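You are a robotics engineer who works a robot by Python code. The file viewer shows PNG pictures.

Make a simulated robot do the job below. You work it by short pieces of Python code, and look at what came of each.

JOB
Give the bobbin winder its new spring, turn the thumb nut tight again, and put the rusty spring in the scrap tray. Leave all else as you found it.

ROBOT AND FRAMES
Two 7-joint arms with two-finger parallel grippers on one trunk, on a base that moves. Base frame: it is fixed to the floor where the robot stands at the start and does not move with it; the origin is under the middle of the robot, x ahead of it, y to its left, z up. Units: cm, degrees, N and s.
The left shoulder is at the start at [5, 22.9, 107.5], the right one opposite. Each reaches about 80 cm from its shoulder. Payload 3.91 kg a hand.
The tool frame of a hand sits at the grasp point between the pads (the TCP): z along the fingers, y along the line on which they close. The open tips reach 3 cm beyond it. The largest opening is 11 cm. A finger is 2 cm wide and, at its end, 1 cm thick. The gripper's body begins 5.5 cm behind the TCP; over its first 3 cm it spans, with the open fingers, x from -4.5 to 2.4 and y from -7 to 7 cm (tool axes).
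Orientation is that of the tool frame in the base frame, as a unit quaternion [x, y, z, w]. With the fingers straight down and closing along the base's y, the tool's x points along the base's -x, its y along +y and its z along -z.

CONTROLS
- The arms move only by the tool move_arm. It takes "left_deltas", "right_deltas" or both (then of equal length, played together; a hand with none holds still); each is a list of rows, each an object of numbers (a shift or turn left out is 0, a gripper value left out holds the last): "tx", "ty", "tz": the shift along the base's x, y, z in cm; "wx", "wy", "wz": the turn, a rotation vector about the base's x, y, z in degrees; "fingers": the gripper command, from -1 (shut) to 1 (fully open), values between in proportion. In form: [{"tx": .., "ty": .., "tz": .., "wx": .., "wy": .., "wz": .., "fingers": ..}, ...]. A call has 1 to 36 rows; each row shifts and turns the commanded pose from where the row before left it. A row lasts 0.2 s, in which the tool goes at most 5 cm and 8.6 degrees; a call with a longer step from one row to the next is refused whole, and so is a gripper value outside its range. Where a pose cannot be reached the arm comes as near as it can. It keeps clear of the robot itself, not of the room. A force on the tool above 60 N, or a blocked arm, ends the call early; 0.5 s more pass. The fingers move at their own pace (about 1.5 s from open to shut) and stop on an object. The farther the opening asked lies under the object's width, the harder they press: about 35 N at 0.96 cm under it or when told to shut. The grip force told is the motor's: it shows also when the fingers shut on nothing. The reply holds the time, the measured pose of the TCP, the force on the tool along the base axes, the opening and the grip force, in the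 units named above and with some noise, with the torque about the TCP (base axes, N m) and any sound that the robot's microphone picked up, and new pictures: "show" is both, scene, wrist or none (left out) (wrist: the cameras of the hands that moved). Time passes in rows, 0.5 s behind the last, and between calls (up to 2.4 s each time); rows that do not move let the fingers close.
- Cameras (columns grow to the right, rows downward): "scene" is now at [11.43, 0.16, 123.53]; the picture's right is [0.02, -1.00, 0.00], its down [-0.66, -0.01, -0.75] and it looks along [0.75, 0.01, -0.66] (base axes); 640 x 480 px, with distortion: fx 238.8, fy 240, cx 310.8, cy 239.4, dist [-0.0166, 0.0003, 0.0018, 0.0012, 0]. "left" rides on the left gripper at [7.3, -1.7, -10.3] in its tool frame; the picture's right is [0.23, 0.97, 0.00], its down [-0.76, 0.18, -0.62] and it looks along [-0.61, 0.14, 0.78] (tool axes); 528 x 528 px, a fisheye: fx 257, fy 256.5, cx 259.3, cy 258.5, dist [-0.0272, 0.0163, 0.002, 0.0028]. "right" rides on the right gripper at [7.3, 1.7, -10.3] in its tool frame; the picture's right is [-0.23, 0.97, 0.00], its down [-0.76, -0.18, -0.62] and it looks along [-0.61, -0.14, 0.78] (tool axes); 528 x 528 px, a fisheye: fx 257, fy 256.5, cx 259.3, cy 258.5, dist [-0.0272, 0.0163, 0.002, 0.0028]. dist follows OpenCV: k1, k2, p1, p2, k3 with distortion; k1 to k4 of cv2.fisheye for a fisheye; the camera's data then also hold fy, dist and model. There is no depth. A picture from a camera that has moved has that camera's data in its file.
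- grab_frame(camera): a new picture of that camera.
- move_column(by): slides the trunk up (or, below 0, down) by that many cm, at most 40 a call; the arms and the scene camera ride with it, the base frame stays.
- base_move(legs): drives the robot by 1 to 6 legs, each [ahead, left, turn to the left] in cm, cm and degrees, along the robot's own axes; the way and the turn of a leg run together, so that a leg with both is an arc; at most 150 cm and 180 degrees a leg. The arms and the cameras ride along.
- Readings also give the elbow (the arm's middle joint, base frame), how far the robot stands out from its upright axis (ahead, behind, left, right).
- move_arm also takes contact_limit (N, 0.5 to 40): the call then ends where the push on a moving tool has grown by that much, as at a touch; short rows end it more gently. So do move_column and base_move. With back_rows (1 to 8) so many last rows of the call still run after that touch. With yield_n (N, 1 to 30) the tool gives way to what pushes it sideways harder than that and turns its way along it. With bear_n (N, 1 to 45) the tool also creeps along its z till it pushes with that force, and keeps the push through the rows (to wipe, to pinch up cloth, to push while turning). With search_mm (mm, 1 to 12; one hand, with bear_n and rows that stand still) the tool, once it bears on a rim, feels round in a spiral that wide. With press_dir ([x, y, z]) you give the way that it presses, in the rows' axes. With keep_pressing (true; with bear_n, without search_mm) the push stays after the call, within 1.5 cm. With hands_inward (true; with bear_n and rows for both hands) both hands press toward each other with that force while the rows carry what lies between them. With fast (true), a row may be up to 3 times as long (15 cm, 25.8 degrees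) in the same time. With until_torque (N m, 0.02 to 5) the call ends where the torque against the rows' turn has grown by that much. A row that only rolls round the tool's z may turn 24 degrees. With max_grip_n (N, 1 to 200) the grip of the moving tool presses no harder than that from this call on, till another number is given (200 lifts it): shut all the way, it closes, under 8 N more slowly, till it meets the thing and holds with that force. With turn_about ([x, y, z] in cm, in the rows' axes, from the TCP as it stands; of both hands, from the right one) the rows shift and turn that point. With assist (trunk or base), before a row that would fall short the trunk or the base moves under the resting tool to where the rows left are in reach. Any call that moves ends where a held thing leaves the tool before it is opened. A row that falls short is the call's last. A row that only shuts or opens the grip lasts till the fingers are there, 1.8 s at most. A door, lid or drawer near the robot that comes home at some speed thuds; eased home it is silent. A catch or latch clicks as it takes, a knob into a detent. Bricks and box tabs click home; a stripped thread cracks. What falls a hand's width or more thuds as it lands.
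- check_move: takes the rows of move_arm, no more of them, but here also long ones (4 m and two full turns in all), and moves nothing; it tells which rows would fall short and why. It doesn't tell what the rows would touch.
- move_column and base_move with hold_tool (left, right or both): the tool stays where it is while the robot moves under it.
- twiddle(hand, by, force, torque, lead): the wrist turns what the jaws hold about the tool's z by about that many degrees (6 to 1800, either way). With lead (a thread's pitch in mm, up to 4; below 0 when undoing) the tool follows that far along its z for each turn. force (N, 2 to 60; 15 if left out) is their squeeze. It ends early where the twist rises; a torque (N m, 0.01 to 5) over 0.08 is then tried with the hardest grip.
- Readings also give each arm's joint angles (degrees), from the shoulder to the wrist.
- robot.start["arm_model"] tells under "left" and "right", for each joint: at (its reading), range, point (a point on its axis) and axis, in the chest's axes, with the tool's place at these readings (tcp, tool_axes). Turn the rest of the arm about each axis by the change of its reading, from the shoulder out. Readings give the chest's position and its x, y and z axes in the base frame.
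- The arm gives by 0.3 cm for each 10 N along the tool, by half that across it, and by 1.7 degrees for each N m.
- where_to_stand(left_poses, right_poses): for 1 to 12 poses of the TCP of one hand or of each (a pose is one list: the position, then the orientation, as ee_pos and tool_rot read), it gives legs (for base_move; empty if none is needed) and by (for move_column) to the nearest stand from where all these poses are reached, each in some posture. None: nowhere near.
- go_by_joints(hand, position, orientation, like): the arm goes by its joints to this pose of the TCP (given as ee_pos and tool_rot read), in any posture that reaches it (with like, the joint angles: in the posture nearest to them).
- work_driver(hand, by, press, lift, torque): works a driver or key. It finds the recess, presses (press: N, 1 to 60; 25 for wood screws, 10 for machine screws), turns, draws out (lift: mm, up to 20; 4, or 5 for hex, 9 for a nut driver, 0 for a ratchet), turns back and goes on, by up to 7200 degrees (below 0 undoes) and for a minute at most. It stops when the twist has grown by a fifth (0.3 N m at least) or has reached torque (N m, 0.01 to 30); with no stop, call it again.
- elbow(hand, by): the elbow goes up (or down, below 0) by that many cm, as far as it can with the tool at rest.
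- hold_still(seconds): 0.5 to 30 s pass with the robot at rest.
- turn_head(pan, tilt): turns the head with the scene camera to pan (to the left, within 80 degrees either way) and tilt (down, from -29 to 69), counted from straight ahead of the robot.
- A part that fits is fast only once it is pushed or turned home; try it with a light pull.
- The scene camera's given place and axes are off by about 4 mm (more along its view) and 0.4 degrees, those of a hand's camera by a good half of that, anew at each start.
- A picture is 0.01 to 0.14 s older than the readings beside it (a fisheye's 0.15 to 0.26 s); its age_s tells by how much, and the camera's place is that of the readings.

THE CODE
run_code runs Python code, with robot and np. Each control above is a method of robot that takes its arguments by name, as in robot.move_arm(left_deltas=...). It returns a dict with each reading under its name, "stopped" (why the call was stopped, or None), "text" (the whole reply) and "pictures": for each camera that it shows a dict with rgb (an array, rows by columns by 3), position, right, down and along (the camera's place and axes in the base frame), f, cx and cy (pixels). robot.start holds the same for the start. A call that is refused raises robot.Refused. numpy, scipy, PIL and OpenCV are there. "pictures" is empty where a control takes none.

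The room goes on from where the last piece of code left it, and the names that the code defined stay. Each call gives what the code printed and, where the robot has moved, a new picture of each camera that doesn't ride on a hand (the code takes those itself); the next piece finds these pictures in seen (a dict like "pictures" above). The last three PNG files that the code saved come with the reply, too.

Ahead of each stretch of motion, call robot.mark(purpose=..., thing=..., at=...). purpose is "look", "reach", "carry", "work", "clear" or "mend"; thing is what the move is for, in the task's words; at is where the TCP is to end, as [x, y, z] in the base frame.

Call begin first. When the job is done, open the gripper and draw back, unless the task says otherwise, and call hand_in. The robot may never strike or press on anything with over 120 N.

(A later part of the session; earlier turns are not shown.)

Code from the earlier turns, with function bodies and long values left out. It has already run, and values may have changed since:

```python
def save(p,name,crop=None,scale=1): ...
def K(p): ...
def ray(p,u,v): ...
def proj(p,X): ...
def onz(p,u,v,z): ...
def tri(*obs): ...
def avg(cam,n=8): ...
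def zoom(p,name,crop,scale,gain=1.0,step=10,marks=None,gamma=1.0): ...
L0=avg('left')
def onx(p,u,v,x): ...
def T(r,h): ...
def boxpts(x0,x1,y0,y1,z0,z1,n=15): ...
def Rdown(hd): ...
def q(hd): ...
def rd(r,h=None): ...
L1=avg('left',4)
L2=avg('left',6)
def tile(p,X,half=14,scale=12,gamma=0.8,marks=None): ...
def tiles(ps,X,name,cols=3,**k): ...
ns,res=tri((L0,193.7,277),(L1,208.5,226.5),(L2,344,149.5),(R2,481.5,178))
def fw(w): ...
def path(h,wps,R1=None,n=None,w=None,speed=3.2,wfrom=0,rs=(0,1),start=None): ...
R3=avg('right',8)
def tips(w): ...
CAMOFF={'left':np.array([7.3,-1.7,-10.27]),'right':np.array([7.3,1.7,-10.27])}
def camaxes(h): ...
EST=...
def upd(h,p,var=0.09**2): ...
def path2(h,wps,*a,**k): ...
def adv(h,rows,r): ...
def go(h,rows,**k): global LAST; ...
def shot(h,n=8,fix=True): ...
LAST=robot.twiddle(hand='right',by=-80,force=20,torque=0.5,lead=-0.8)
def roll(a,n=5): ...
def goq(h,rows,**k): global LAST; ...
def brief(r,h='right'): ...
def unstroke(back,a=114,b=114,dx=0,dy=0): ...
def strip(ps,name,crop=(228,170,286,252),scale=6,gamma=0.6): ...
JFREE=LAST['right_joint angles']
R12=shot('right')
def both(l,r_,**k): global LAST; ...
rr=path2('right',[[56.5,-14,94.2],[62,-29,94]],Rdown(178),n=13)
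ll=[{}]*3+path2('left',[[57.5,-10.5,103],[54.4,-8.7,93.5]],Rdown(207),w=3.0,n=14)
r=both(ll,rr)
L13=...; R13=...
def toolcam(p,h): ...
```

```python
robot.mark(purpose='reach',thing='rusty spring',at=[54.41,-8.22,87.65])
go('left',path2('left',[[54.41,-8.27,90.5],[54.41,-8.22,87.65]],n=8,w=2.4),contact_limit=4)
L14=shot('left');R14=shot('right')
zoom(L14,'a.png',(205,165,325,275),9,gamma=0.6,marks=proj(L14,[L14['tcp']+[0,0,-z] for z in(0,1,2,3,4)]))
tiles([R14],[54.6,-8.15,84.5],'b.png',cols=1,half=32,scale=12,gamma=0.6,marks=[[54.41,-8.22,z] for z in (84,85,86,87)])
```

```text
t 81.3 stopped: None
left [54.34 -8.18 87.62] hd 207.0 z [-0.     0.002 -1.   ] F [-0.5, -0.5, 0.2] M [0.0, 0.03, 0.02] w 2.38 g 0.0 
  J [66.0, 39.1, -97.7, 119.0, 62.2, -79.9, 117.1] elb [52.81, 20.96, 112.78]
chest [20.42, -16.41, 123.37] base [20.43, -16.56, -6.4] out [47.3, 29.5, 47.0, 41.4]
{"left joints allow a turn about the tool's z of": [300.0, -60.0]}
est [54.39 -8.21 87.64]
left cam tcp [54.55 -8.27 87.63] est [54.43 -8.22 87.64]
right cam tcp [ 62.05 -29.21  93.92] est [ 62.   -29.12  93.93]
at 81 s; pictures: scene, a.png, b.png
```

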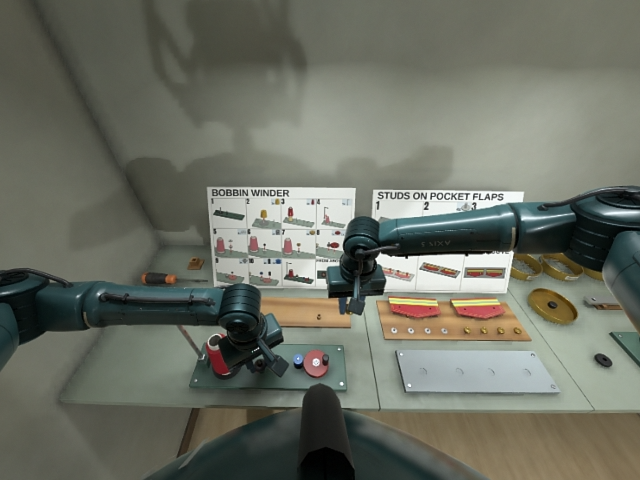

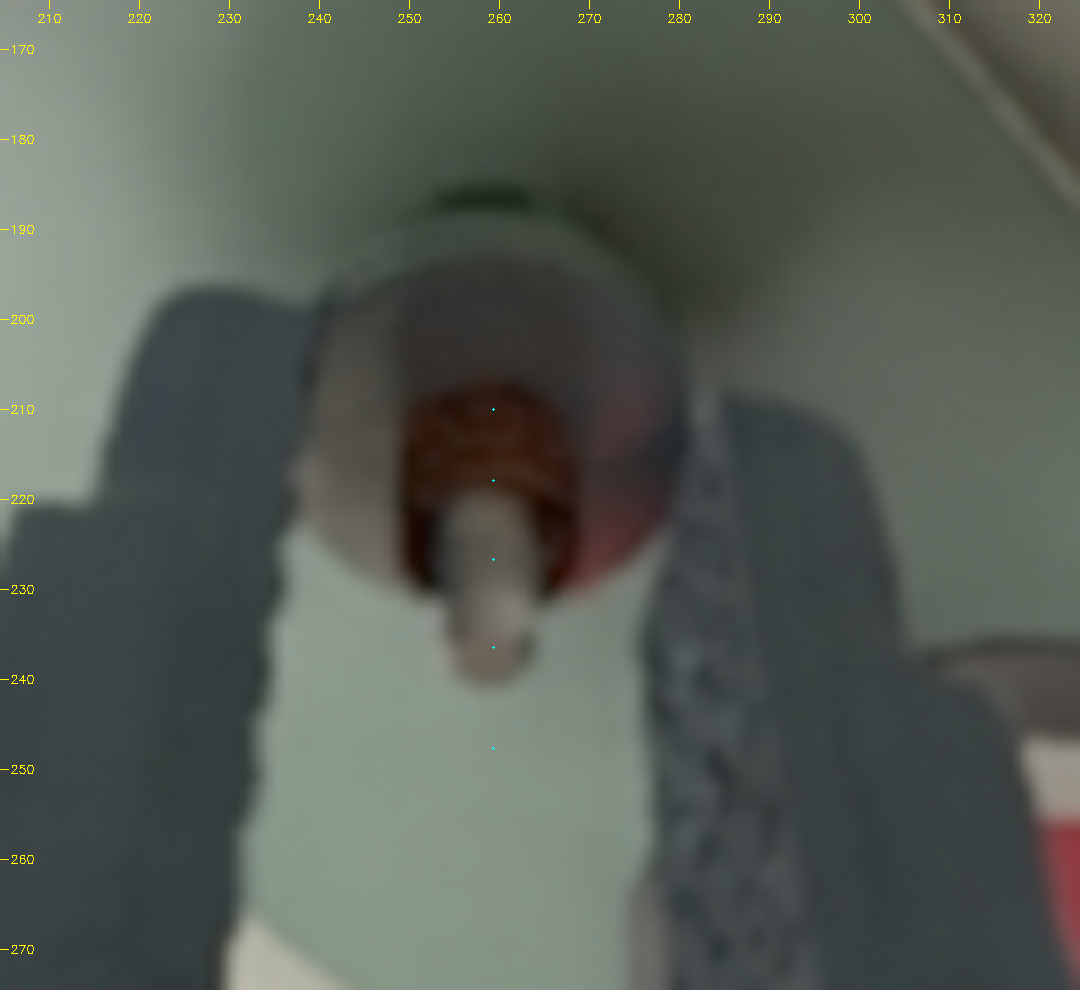

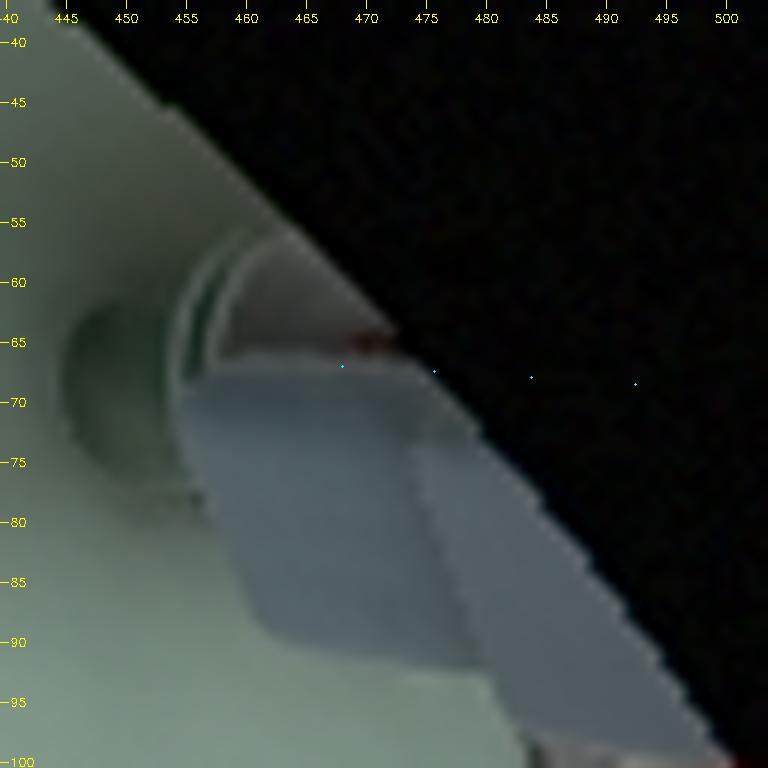

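```python
POSTL=EST['left'][0].copy()
robot.mark(purpose='reach',thing='rusty spring',at=[54.41,-8.22,87.65])
go('left',[dict(fingers=-1),{},{}],max_grip_n=10)
L15=shot('left')
if 0.8<LAST['left_gripper_width']<1.3:
    robot.mark(purpose='carry',thing='rusty spring',at=[54.41,-8.22,91.65])
    go('left',[dict(tz=0.3),dict(tz=0.4)]+[dict(tz=0.5)]*6+[dict(tz=0.3)],contact_limit=4)
L16=shot('left')
strip([L14,L15,L16],'a.png',crop=(225,165,295,260),scale=7)
```

```text
t 82.9 stopped: None
left [54.34 -8.17 87.62] hd 207.0 z [-0.     0.002 -1.   ] F [-0.6, -0.6, -0.4] M [0.0, 0.03, 0.01] w 1.16 g 12.4 
  J [66.0, 39.1, -97.7, 119.0, 62.2, -79.9, 117.1] elb [52.81, 20.96, 112.78]
chest [20.42, -16.41, 123.36] base [20.43, -16.56, -6.4] out [47.3, 29.5, 47.1, 41.4]
{'left_mean force': [-0.06, 0.03, 0.13], 'right_mean force': [0.02, 0.14, -0.17], "left joints allow a turn about the tool's z of": [300.0, -60.0]}
est [54.41 -8.21 87.64]
left cam tcp [54.55 -8.26 87.63] est [54.43 -8.22 87.63]
t 85.2 stopped: None
left [54.61 -8.26 91.71] hd 207.0 z [-0.     0.002 -1.   ] F [0.5, 0.1, 0.0] M [0.04, -0.04, -0.01] w 1.16 g 12.2 
  J [69.4, 39.9, -94.2, 122.8, 67.2, -84.3, 117.9] elb [53.19, 21.72, 114.08]
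chest [20.42, -16.41, 123.36] base [20.43, -16.56, -6.4] out [47.3, 29.5, 47.2, 41.4]
{"left joints allow a turn about the tool's z of": [300.0, -60.0]}
est [54.46 -8.23 91.65]
left cam tcp [54.58 -8.33 91.82] est [54.48 -8.24 91.67]
at 85 s; pictures: scene, a.png
```

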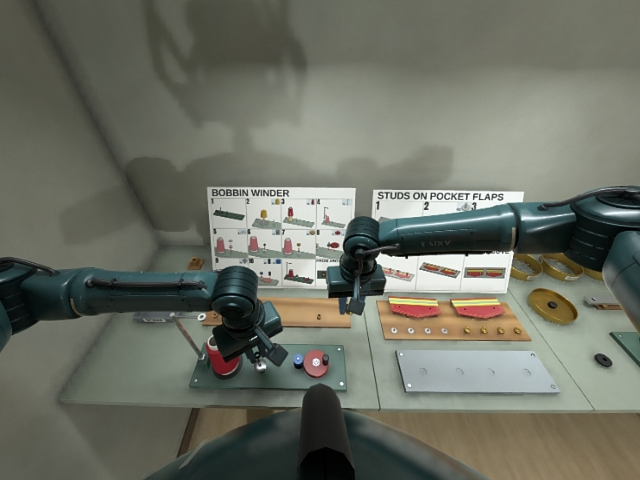

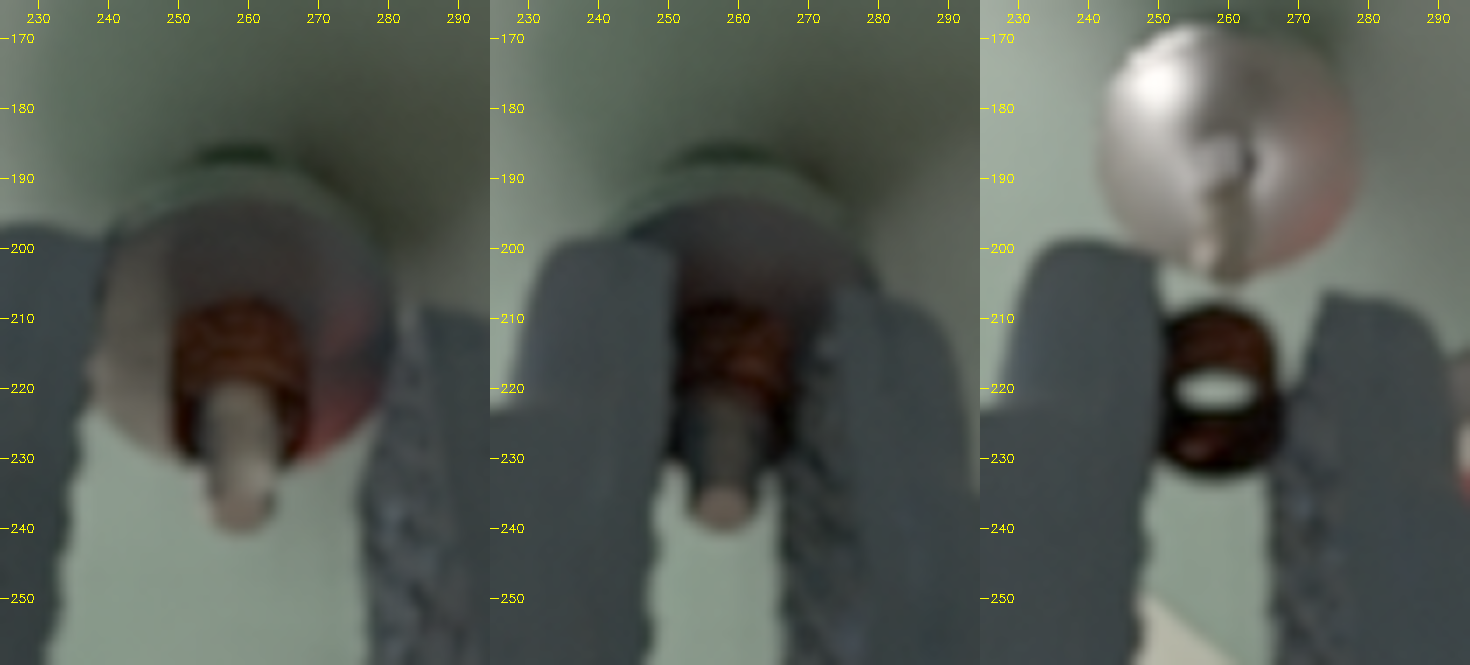

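```python
for n_,a,b in [('FR',(265,224),(402,147)),('FL',(315,239),(440,171)),('BR',(255,253),(385,179)),('BL',(300,267),(424,198))]:
    print(n_,tri((L1,*a),(L2,*b)))
robot.mark(purpose='carry',thing='rusty spring',at=[73.9,20,84.0])
rows=path2('left',[[60,-9.3,94.5],[68,-6.5,96],[72.5,3,95.5],[73.8,15,92],[73.9,20,87]],n=18)
c=robot.check_move(left_deltas=rows);print(c['text'],max(np.linalg.norm([r_['tx'],r_['ty'],r_['tz']]) for r_ in rows))
if 'every row is in reach' in c['text']:
    go('left',rows)
    L17=shot('left'); zoom(L17,'a.png',(0,0,528,400),2,gamma=0.7,step=50,marks=proj(L17,[[73.9,20,z] for z in (80.3,82)]))
```

```text
FR (array([68.4 , 15.3 , 83.15]), [0.0, 0.0])
FL (array([70.49, 27.41, 82.05]), [0.38, 0.38])
BR (array([76.47, 14.79, 82.1 ]), [0.45, 0.45])
BL (array([78.08, 26.12, 82.44]), [0.19, 0.19])
every row is in reach 3.781792407624122
t 89.3 stopped: None
left [73.89 20.01 87.04] hd 207.0 z [-0.     0.002 -1.   ] F [0.5, 0.5, -0.2] M [-0.03, 0.0, 0.0] w 1.16 g 12.5 
  J [67.5, 58.2, -88.5, 73.9, 83.2, -69.9, 50.0] elb [47.04, 28.99, 116.67]
chest [20.42, -16.41, 123.38] base [20.43, -16.56, -6.4] out [54.2, 29.5, 54.0, 41.4]
{"left joints allow a turn about the tool's z of": [220.0, -120.0]}
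est [73.9  20.   87.01]
left cam tcp [73.86 19.84 86.93] est [73.89 19.96 86.99]
at 89 s; pictures: scene, a.png
```

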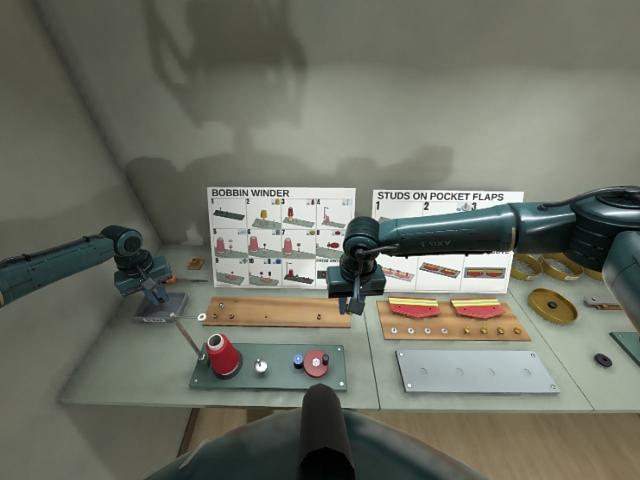

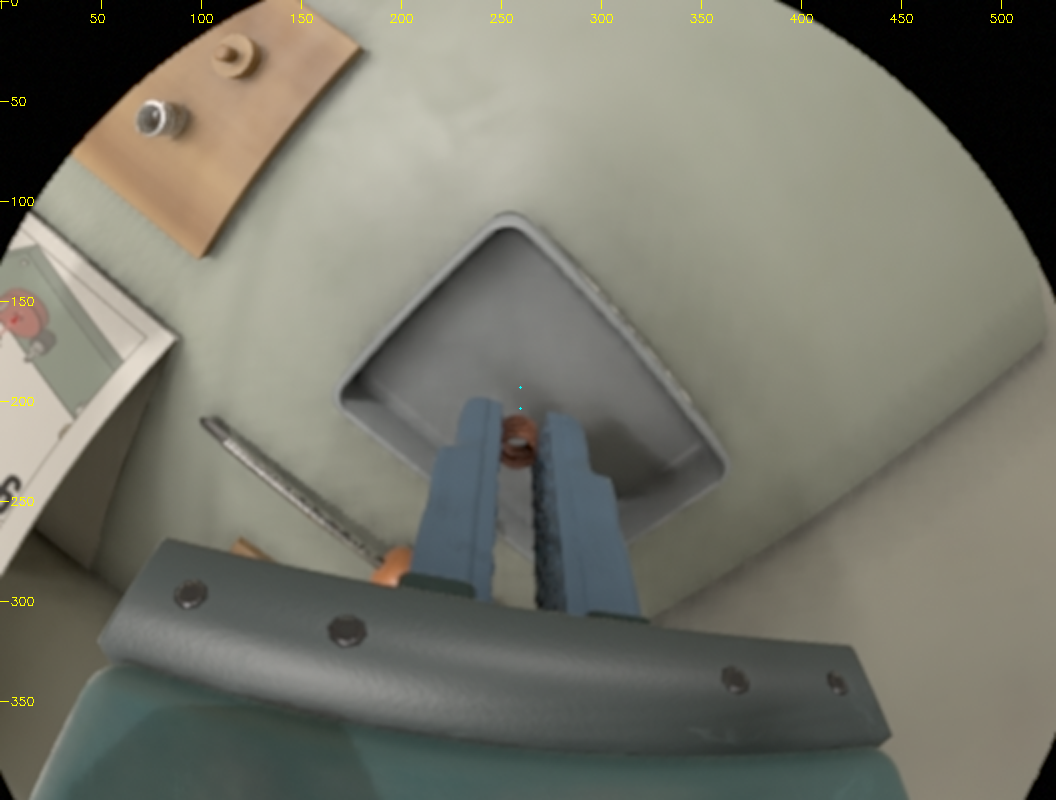

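```python
robot.mark(purpose='carry',thing='rusty spring',at=[73.9,20,83.8])
go('left',[dict(tz=-0.5)]*5+[dict(tz=-0.3),dict(tz=-0.2),dict(tz=-0.15),dict(tz=-0.1)],contact_limit=2.5)
robot.mark(purpose='clear',thing='rusty spring',at=[73.9,20,83.8])
go('left',[dict(fingers=fw(2.6))])
L18=shot('left'); zoom(L18,'a.png',(0,0,528,400),2,gamma=0.7,step=50)
tiles([L17,L18],ns,'b.png',cols=2,half=25,scale=12,marks=[[ns[0],ns[1],z] for z in (81,82,83)])
```

```text
t 91.4 stopped: None
left [73.99 20.11 83.83] hd 207.0 z [ 0.  0. -1.] F [0.4, 0.9, 1.0] M [0.02, 0.0, -0.02] w 1.16 g 11.9 
  J [64.1, 55.7, -88.5, 69.7, 82.7, -66.3, 48.7] elb [48.11, 27.91, 115.13]
chest [20.4, -16.41, 123.39] base [20.43, -16.56, -6.4] out [54.2, 29.5, 53.2, 41.4]
{"left joints allow a turn about the tool's z of": [220.0, -120.0]}
est [73.91 20.   83.76]
t 92.0 stopped: None
left [73.78 19.95 83.79] hd 206.8 z [-0.001  0.004 -1.   ] F [0.3, -0.6, 0.1] M [0.0, -0.01, -0.01] w 2.63 g 0.0 
  J [64.0, 55.6, -88.6, 69.6, 82.7, -66.2, 48.7] elb [47.7, 28.39, 115.21]
chest [20.42, -16.41, 123.38] base [20.43, -16.56, -6.4] out [54.2, 29.5, 53.2, 41.4]
{'left_mean force': [0.48, 0.24, 0.83], 'right_mean force': [0.06, 0.05, -0.11], "left joints allow a turn about the tool's z of": [220.0, -120.0]}
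est [73.89 19.99 83.77]
left cam tcp [73.92 19.93 83.68] est [73.89 19.98 83.75]
at 92 s; pictures: scene, a.png, b.png
```

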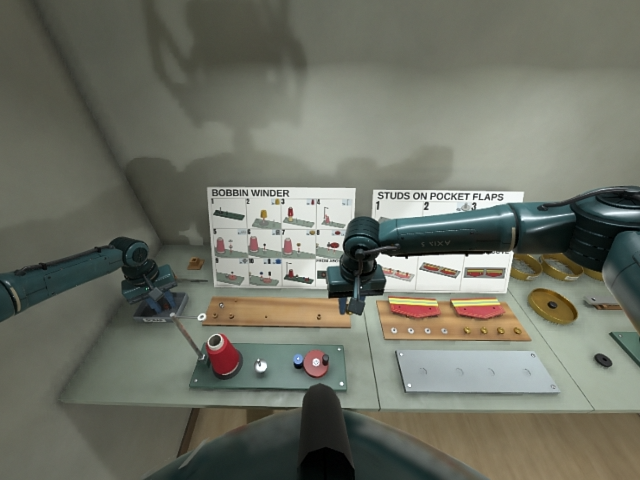

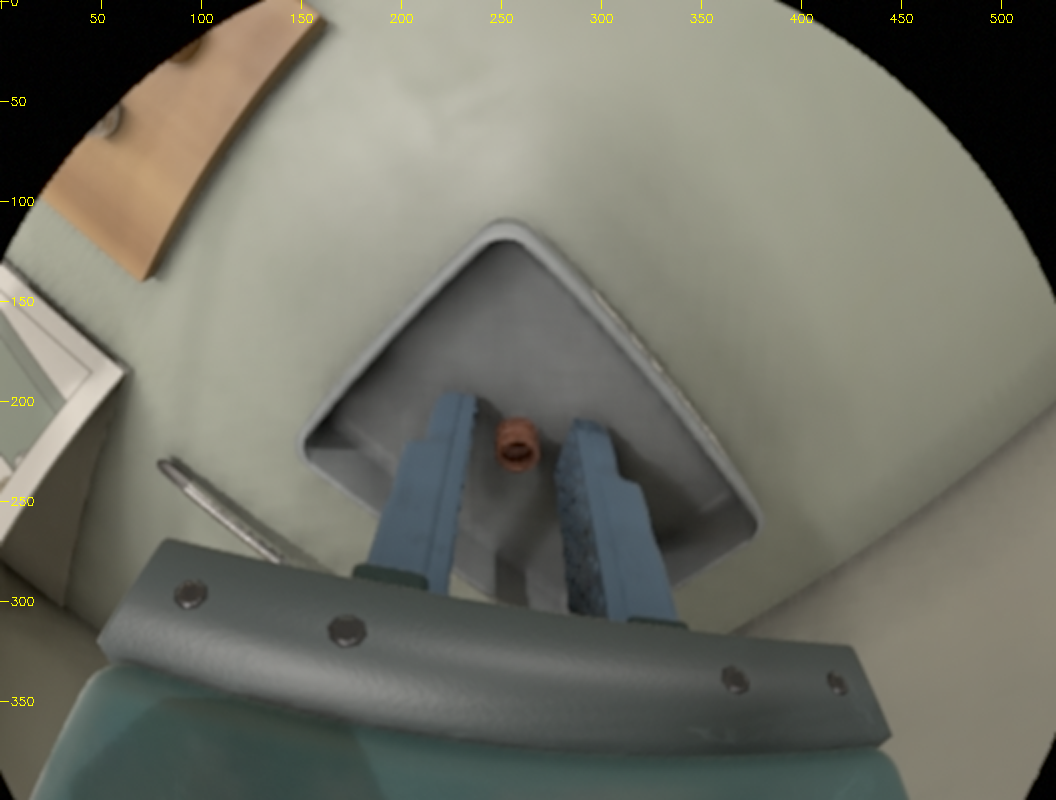

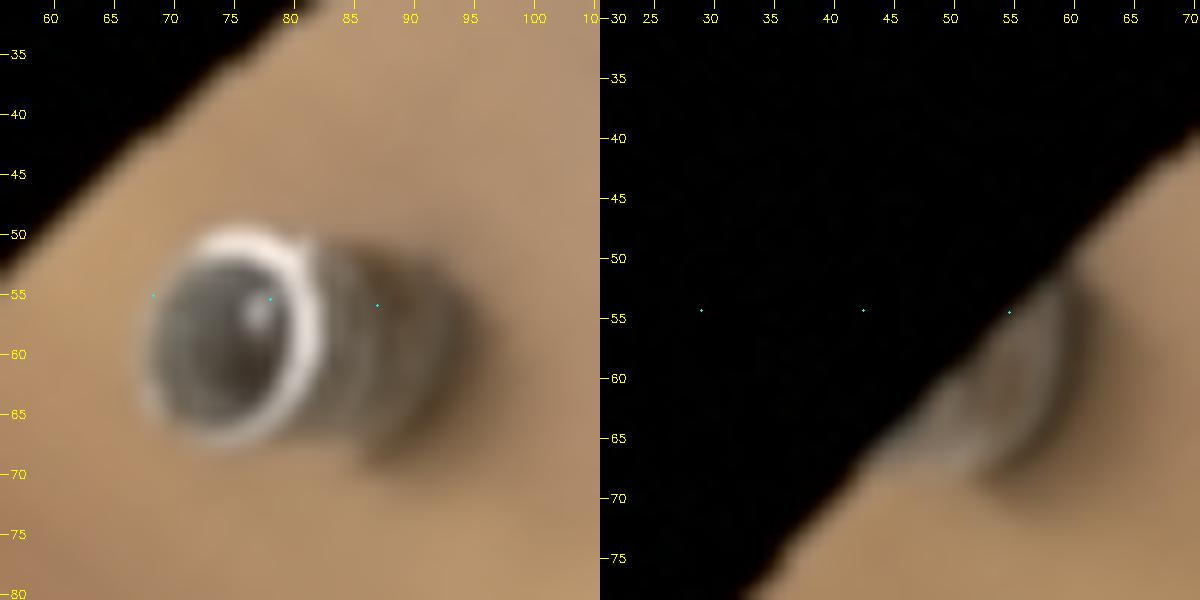

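```python
print(tri((L17,74.7,58.5),(R13,508,213),(R3,423.8,263.5),(L0,193.2,279.3)), tri((L17,87,59.5),(R13,502.5,208.3),(R3,419.7,257),(L0,193.8,274.8)))
robot.mark(purpose='reach',thing='new spring',at=[72.55,4.0,84.3])
rows=path2('left',[[73.85,19.6,86.8],[73.4,14,89],[72.7,6.5,89],[72.55,4.0,87.3]],n=12)
c=robot.check_move(left_deltas=rows);print(c['text'])
if 'every row is in reach' in c['text']:
    go('left',rows)
    L19=shot('left'); zoom(L19,'a.png',(205,150,325,260),9,gamma=0.7,marks=proj(L19,[[72.55,4.0,z] for z in (81,82,83)]))
    save(L19,'l.png',None,2)
```

```text
(array([72.68,  3.88, 82.09]), [0.08, 0.24, 0.07, 0.16]) (array([72.7 ,  3.88, 80.84]), [0.1, 0.19, 0.11, 0.12])
every row is in reach
t 94.9 stopped: None
left [72.5   4.03 87.33] hd 207.0 z [-0.001  0.004 -1.   ] F [-0.4, -0.6, 0.4] M [0.0, -0.02, 0.01] w 2.63 g 0.0 
  J [69.2, 45.1, -90.4, 84.5, 76.3, -73.8, 74.7] elb [51.87, 23.74, 115.34]
chest [20.4, -16.35, 123.57] base [20.43, -16.56, -6.4] out [54.6, 29.5, 49.7, 41.4]
{"left joints allow a turn about the tool's z of": [240.0, -100.0]}
est [72.53  4.01 87.31]
left cam tcp [72.53  3.96 87.27] est [72.53  4.   87.3 ]
at 95 s; pictures: scene, a.png, l.png
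```

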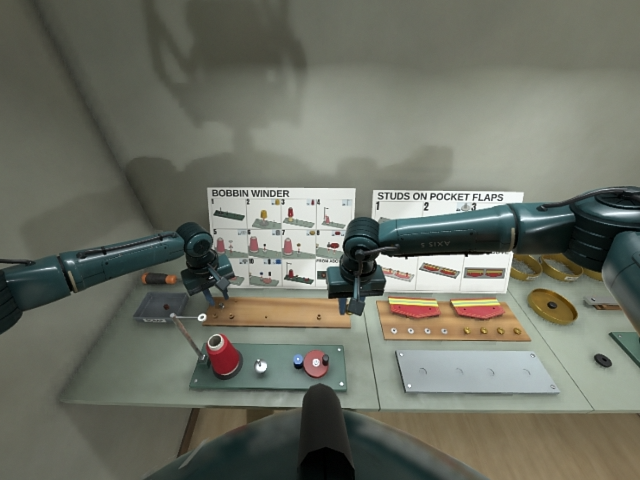

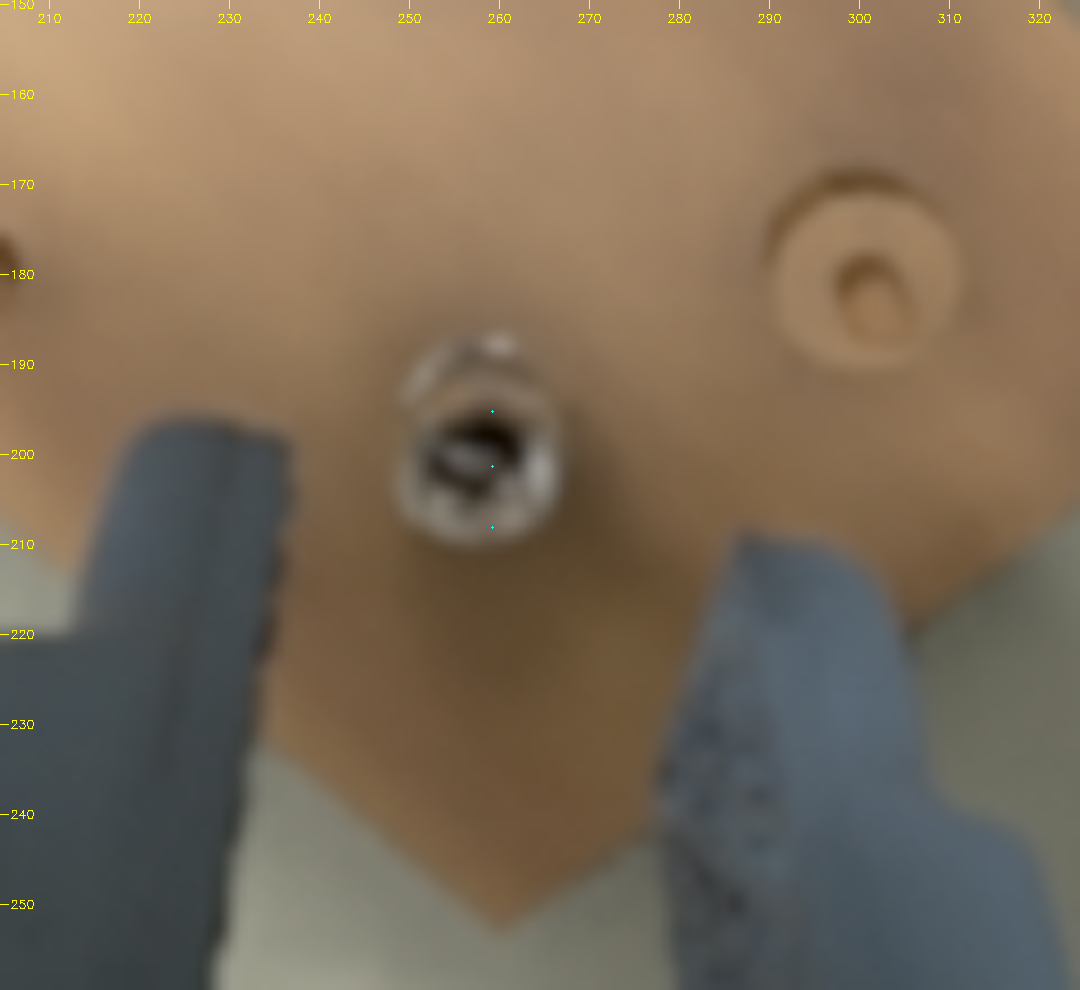

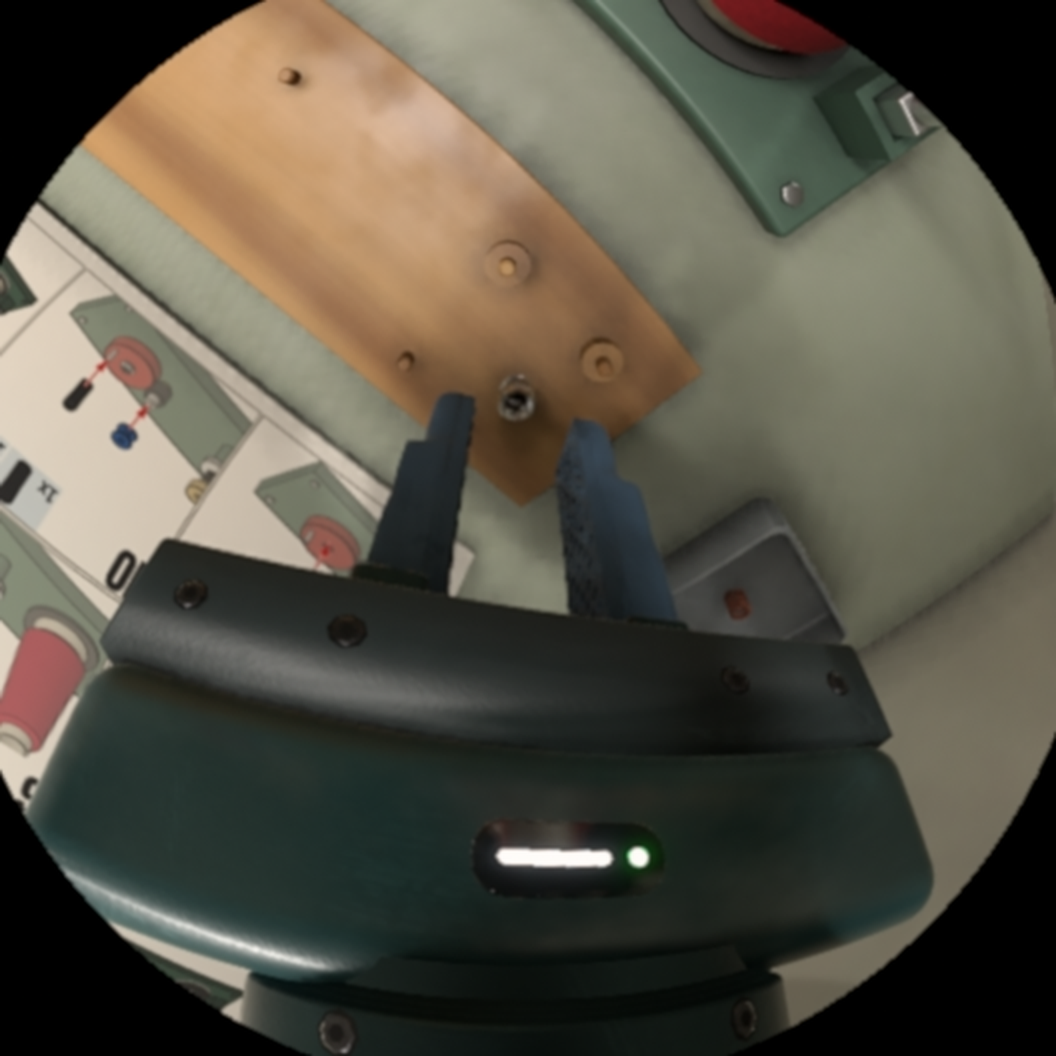

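```python
robot.mark(purpose='reach',thing='new spring',at=[72.55,3.98,84.25])
go('left',path2('left',[[72.55,3.98,84.25]],n=6,w=2.1),contact_limit=3)
L20=shot('left')
strip([L14,L18,L20],'a.png',crop=(225,165,295,260),scale=7)
```

```text
t 96.6 stopped: None
left [72.45  4.11 84.22] hd 206.9 z [-0.001  0.004 -1.   ] F [0.1, 0.7, 0.5] M [0.01, 0.0, -0.01] w 2.03 g 0.1 
  J [66.0, 43.2, -90.8, 80.7, 74.8, -70.6, 73.6] elb [52.03, 23.11, 113.74]
chest [20.4, -16.35, 123.57] base [20.43, -16.56, -6.4] out [54.6, 29.5, 48.9, 41.4]
{"left joints allow a turn about the tool's z of": [240.0, -100.0]}
est [72.53  4.01 84.24]
left cam tcp [72.42  3.9  84.13] est [72.51  3.99 84.22]
at 97 s; pictures: scene, a.png
```

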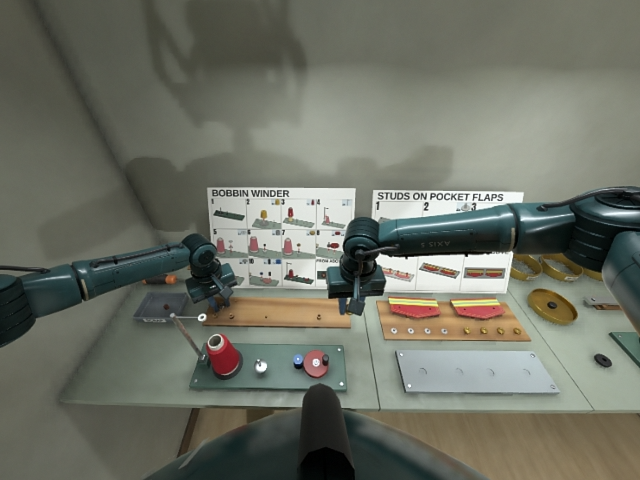

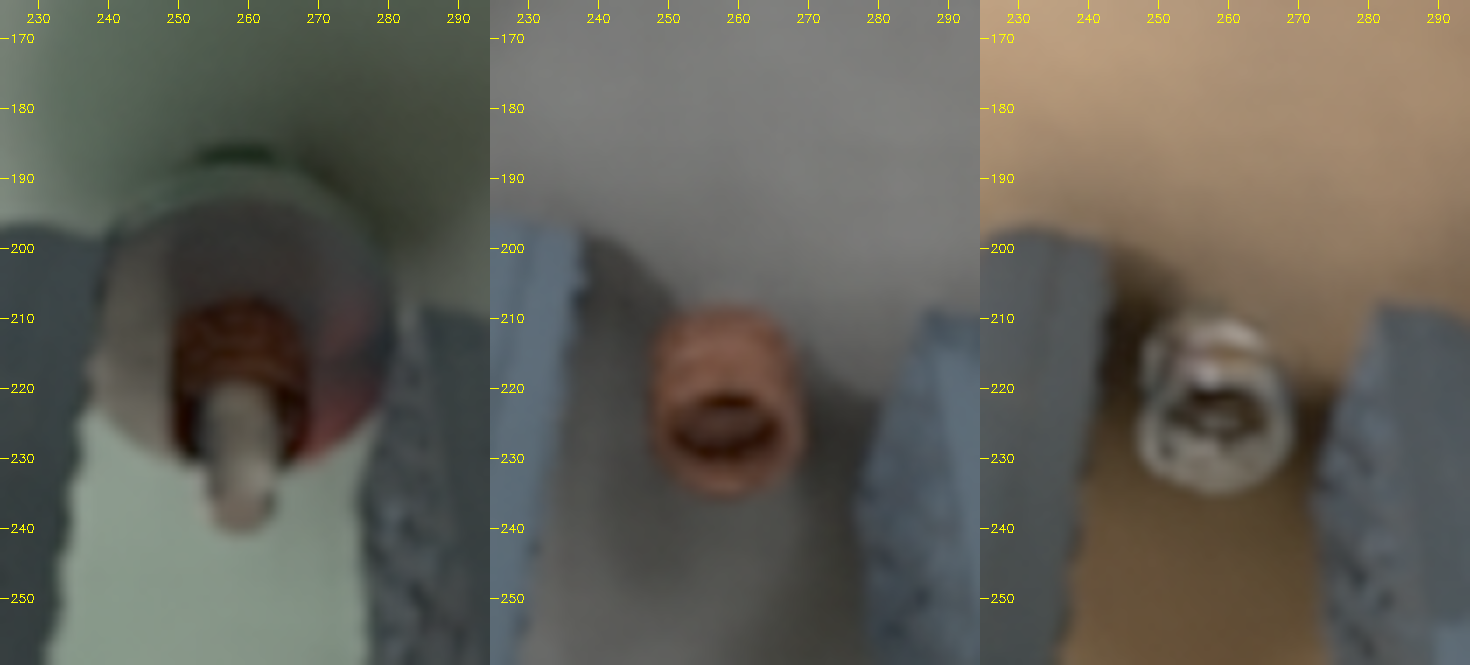

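```python
go('left',[dict(fingers=-1),{}],max_grip_n=10)
L21=avg('left')
if 1.0<LAST['left_gripper_width']<1.3:
    robot.mark(purpose='carry',thing='new spring',at=[54.43,-8.22,87.65])
    e=EST['left'][0]
    rows=path2('left',[[e[0],e[1],86.2],[71.5,1,91.5],[67,-7,94.5],[60,-9.3,94.5],[55.5,-8.7,93.3],[54.46,-8.23,91.65]],n=17)
    c=robot.check_move(left_deltas=rows);print(c['text'])
    if 'every row is in reach' in c['text']:
        go('left',rows)
        L22=shot('left')
        strip([L21,L16,L22],'a.png',crop=(225,160,295,255),scale=7)
```

```text
t 97.8 stopped: None
left [72.48  3.95 84.22] hd 206.9 z [-0.001  0.004 -1.   ] F [-0.8, 0.6, -0.5] M [-0.02, -0.01, 0.01] w 1.1 g 14.2 
  J [66.0, 43.3, -90.8, 80.8, 74.8, -70.6, 73.6] elb [51.79, 23.17, 113.94]
chest [20.4, -16.35, 123.57] base [20.43, -16.56, -6.4] out [54.6, 29.5, 48.9, 41.4]
{'left_mean force': [0.25, -0.11, 0.07], 'right_mean force': [-0.03, -0.14, -0.17], "left joints allow a turn about the tool's z of": [240.0, -100.0]}
est [72.5   3.98 84.22]
every row is in reach
t 101.5 stopped: None
left [54.48 -8.28 91.73] hd 206.9 z [-0.001  0.004 -1.   ] F [1.0, -0.3, -1.6] M [-0.01, -0.02, 0.01] w 1.1 g 14.5 
  J [69.7, 39.9, -94.6, 123.0, 67.4, -84.2, 118.2] elb [53.32, 21.52, 114.59]
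chest [20.41, -16.33, 123.34] base [20.43, -16.56, -6.4] out [47.3, 29.5, 47.3, 41.4]
{"left joints allow a turn about the tool's z of": [300.0, -60.0]}
est [54.47 -8.25 91.68]
left cam tcp [54.42 -8.19 91.69] est [54.46 -8.23 91.68]
at 102 s; pictures: scene, a.png
```

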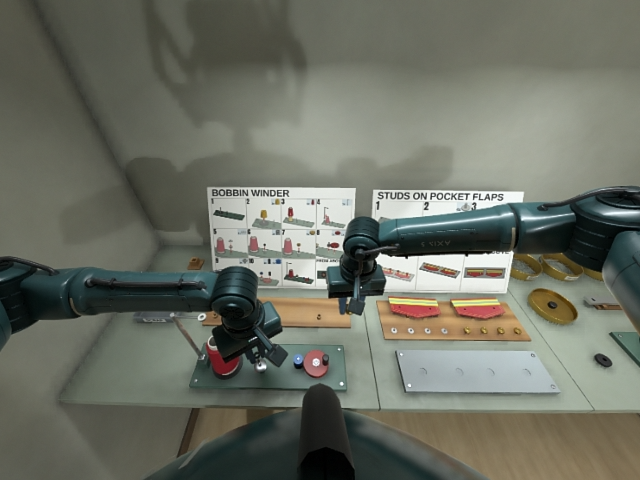

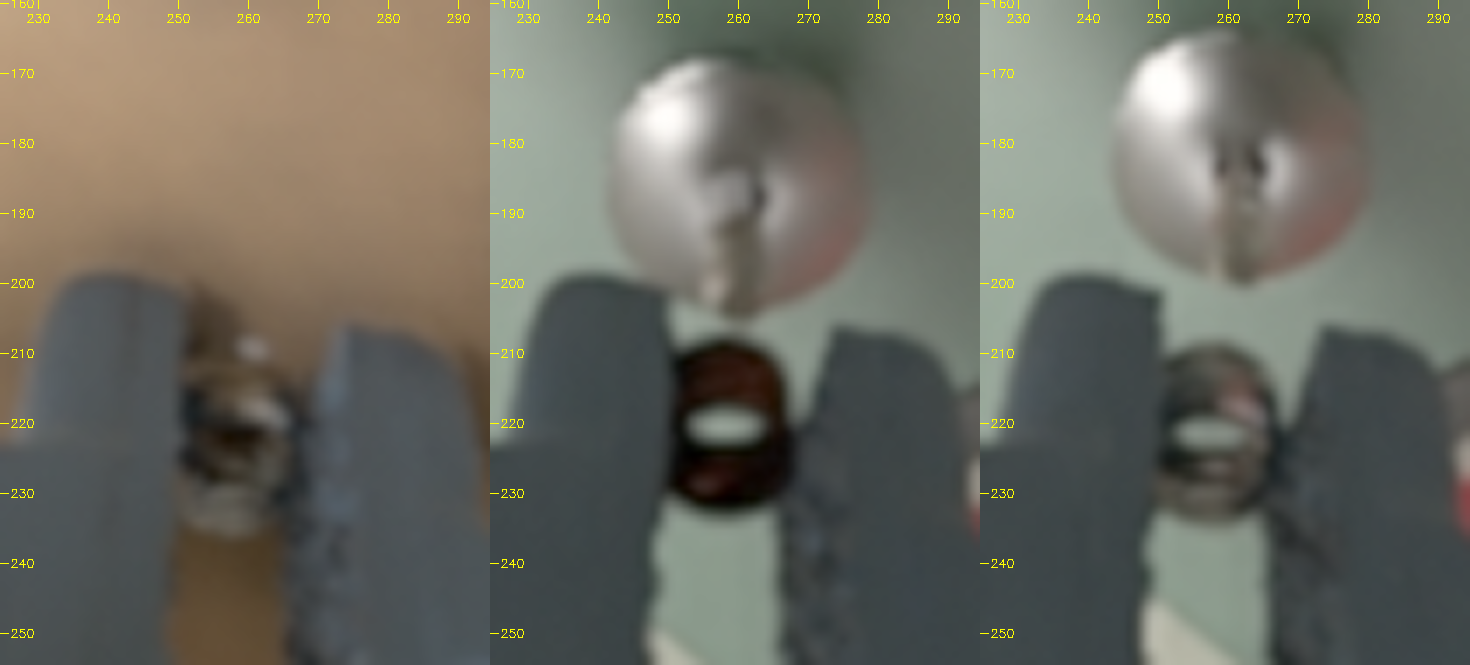

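```python
ps=[robot.grab_frame(camera='left')['pictures']['left'] for i in range(4)]
print([(p['age_s'],p['position']) for p in ps])
L23=avg('left')
strip([L16,L22,L23],'a.png',crop=(225,160,295,255),scale=7)
```

```text
[(0.205, array([ 48.69, -13.02, 101.96])), (0.205, array([ 48.69, -13.02, 101.96])), (0.205, array([ 48.69, -13.02, 101.96])), (0.205, array([ 48.69, -13.02, 101.96]))]
at 102 s; pictures: a.png
```

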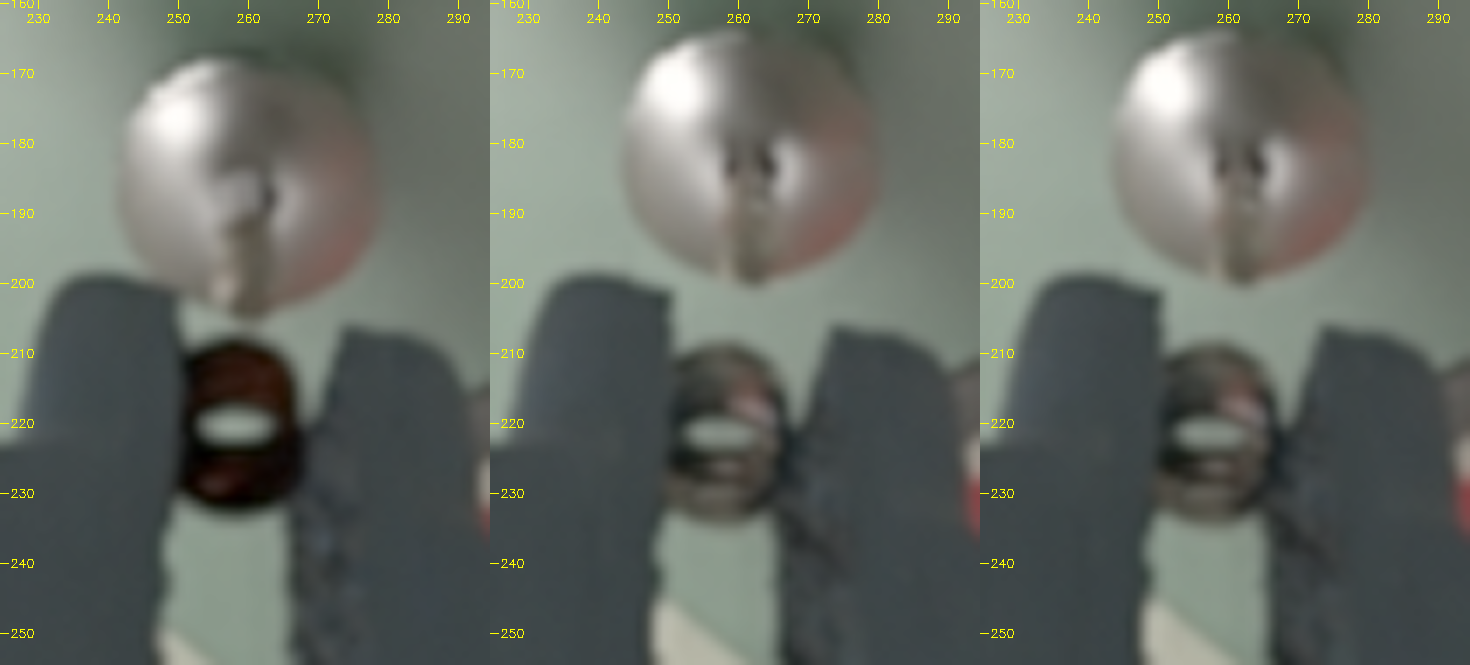

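```python
LAST=robot.hold_still(seconds=0.5); upd('left',LAST['left_ee_pos']); upd('right',LAST['right_ee_pos']); rd(LAST,'left')
L23=shot('left')
strip([L16,L22,L23],'a.png',crop=(225,160,295,255),scale=7)
TL=toolcam(L23,'left')
print(proj(TL,[[0,0,z] for z in (1,2.25,3.4,3.8,5,7.8)]))
```

```text
t 102.0 stopped: None
left [54.48 -8.3  91.75] hd 206.9 z [-0.001  0.004 -1.   ] F [0.2, -0.2, -0.5] M [0.02, 0.01, -0.01] w 1.1 g 14.4 
  J [69.8, 39.9, -94.5, 123.0, 67.4, -84.2, 118.2] elb [53.32, 21.52, 114.59]
chest [20.41, -16.34, 123.34] base [20.43, -16.56, -6.4] out [47.3, 29.5, 47.3, 41.4]
{'left_mean force': [0.12, 0.2, 0.05], 'right_mean force': [0.27, -0.03, -0.56]}
left cam tcp [54.43 -8.2  91.71] est [54.46 -8.24 91.7 ]
[[259.27146304 236.42847847]
 [259.27338441 224.26802723]
 [259.27495474 214.56504283]
 [259.27546122 211.4784532 ]
 [259.27687043 202.99605806]
 [259.27961715 186.8851847 ]]
at 102 s; pictures: scene, a.png
```

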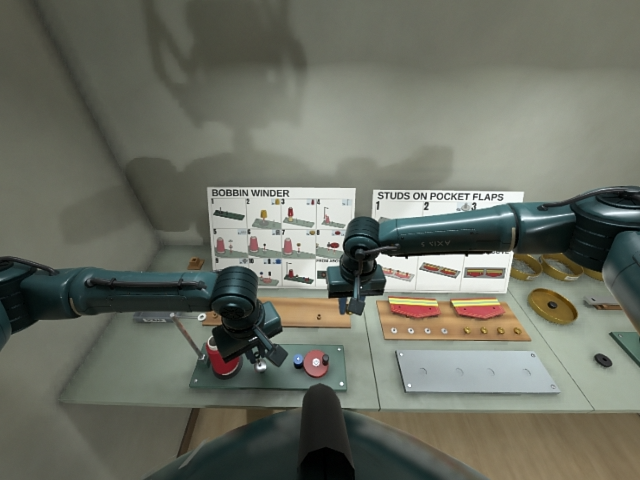

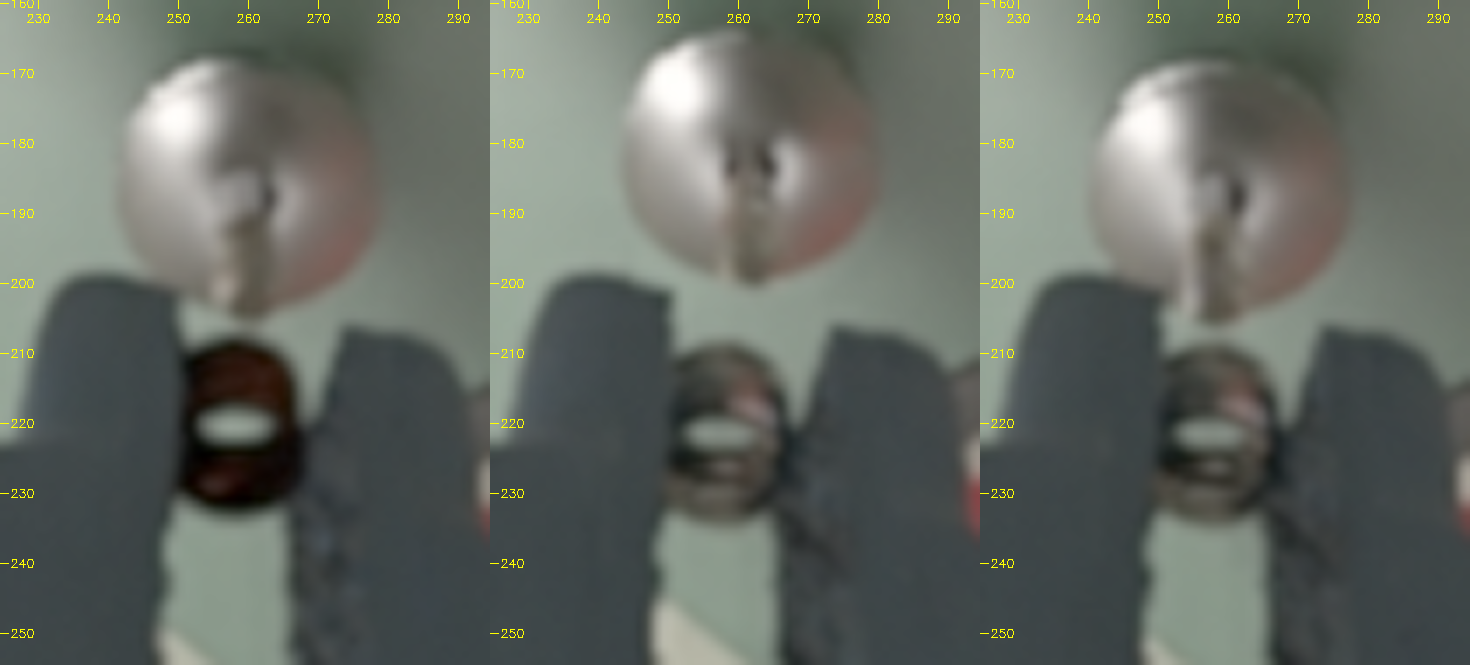

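```python
robot.mark(purpose='carry',thing='new spring',at=[54.43,-8.25,87.65])
go('left',[dict(tz=-0.5,tx=-0.04,ty=-0.01),dict(tz=-0.5),dict(tz=-0.35),dict(tz=-0.25),dict(tz=-0.25),dict(tz=-0.25),dict(tz=-0.35),dict(tz=-0.45),dict(tz=-0.45),dict(tz=-0.35),dict(tz=-0.2),dict(tz=-0.15),{}],contact_limit=2.5)
L24=shot('left')
strip([L15,L23,L24],'a.png',crop=(225,160,295,255),scale=7)
```

```text
t 105.3 stopped: stopped in row 13 (left hand): the force on the tool changed by as much as was asked; the commanded pose now lies on the row's line, as far along as the tool got
left [54.37 -8.14 87.63] hd 206.9 z [-0.001  0.004 -1.   ] F [0.5, 1.3, 0.2] M [-0.02, -0.03, 0.01] w 1.1 g 14.2 
  J [65.3, 39.1, -97.0, 119.0, 62.0, -80.5, 116.8] elb [52.41, 21.36, 112.24]
chest [20.41, -16.34, 123.34] base [20.43, -16.56, -6.4] out [47.3, 29.5, 47.0, 41.4]
{"left joints allow a turn about the tool's z of": [300.0, -60.0], 'stopped in row 13 (left hand)': "the force on the tool changed by as much as was asked; the commanded pose now lies on the row's line, as far along as the tool got"}
est [54.37 -8.14 87.63]
left cam tcp [54.53 -8.24 87.54] est [54.45 -8.19 87.59]
at 105 s; pictures: scene, a.png
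```

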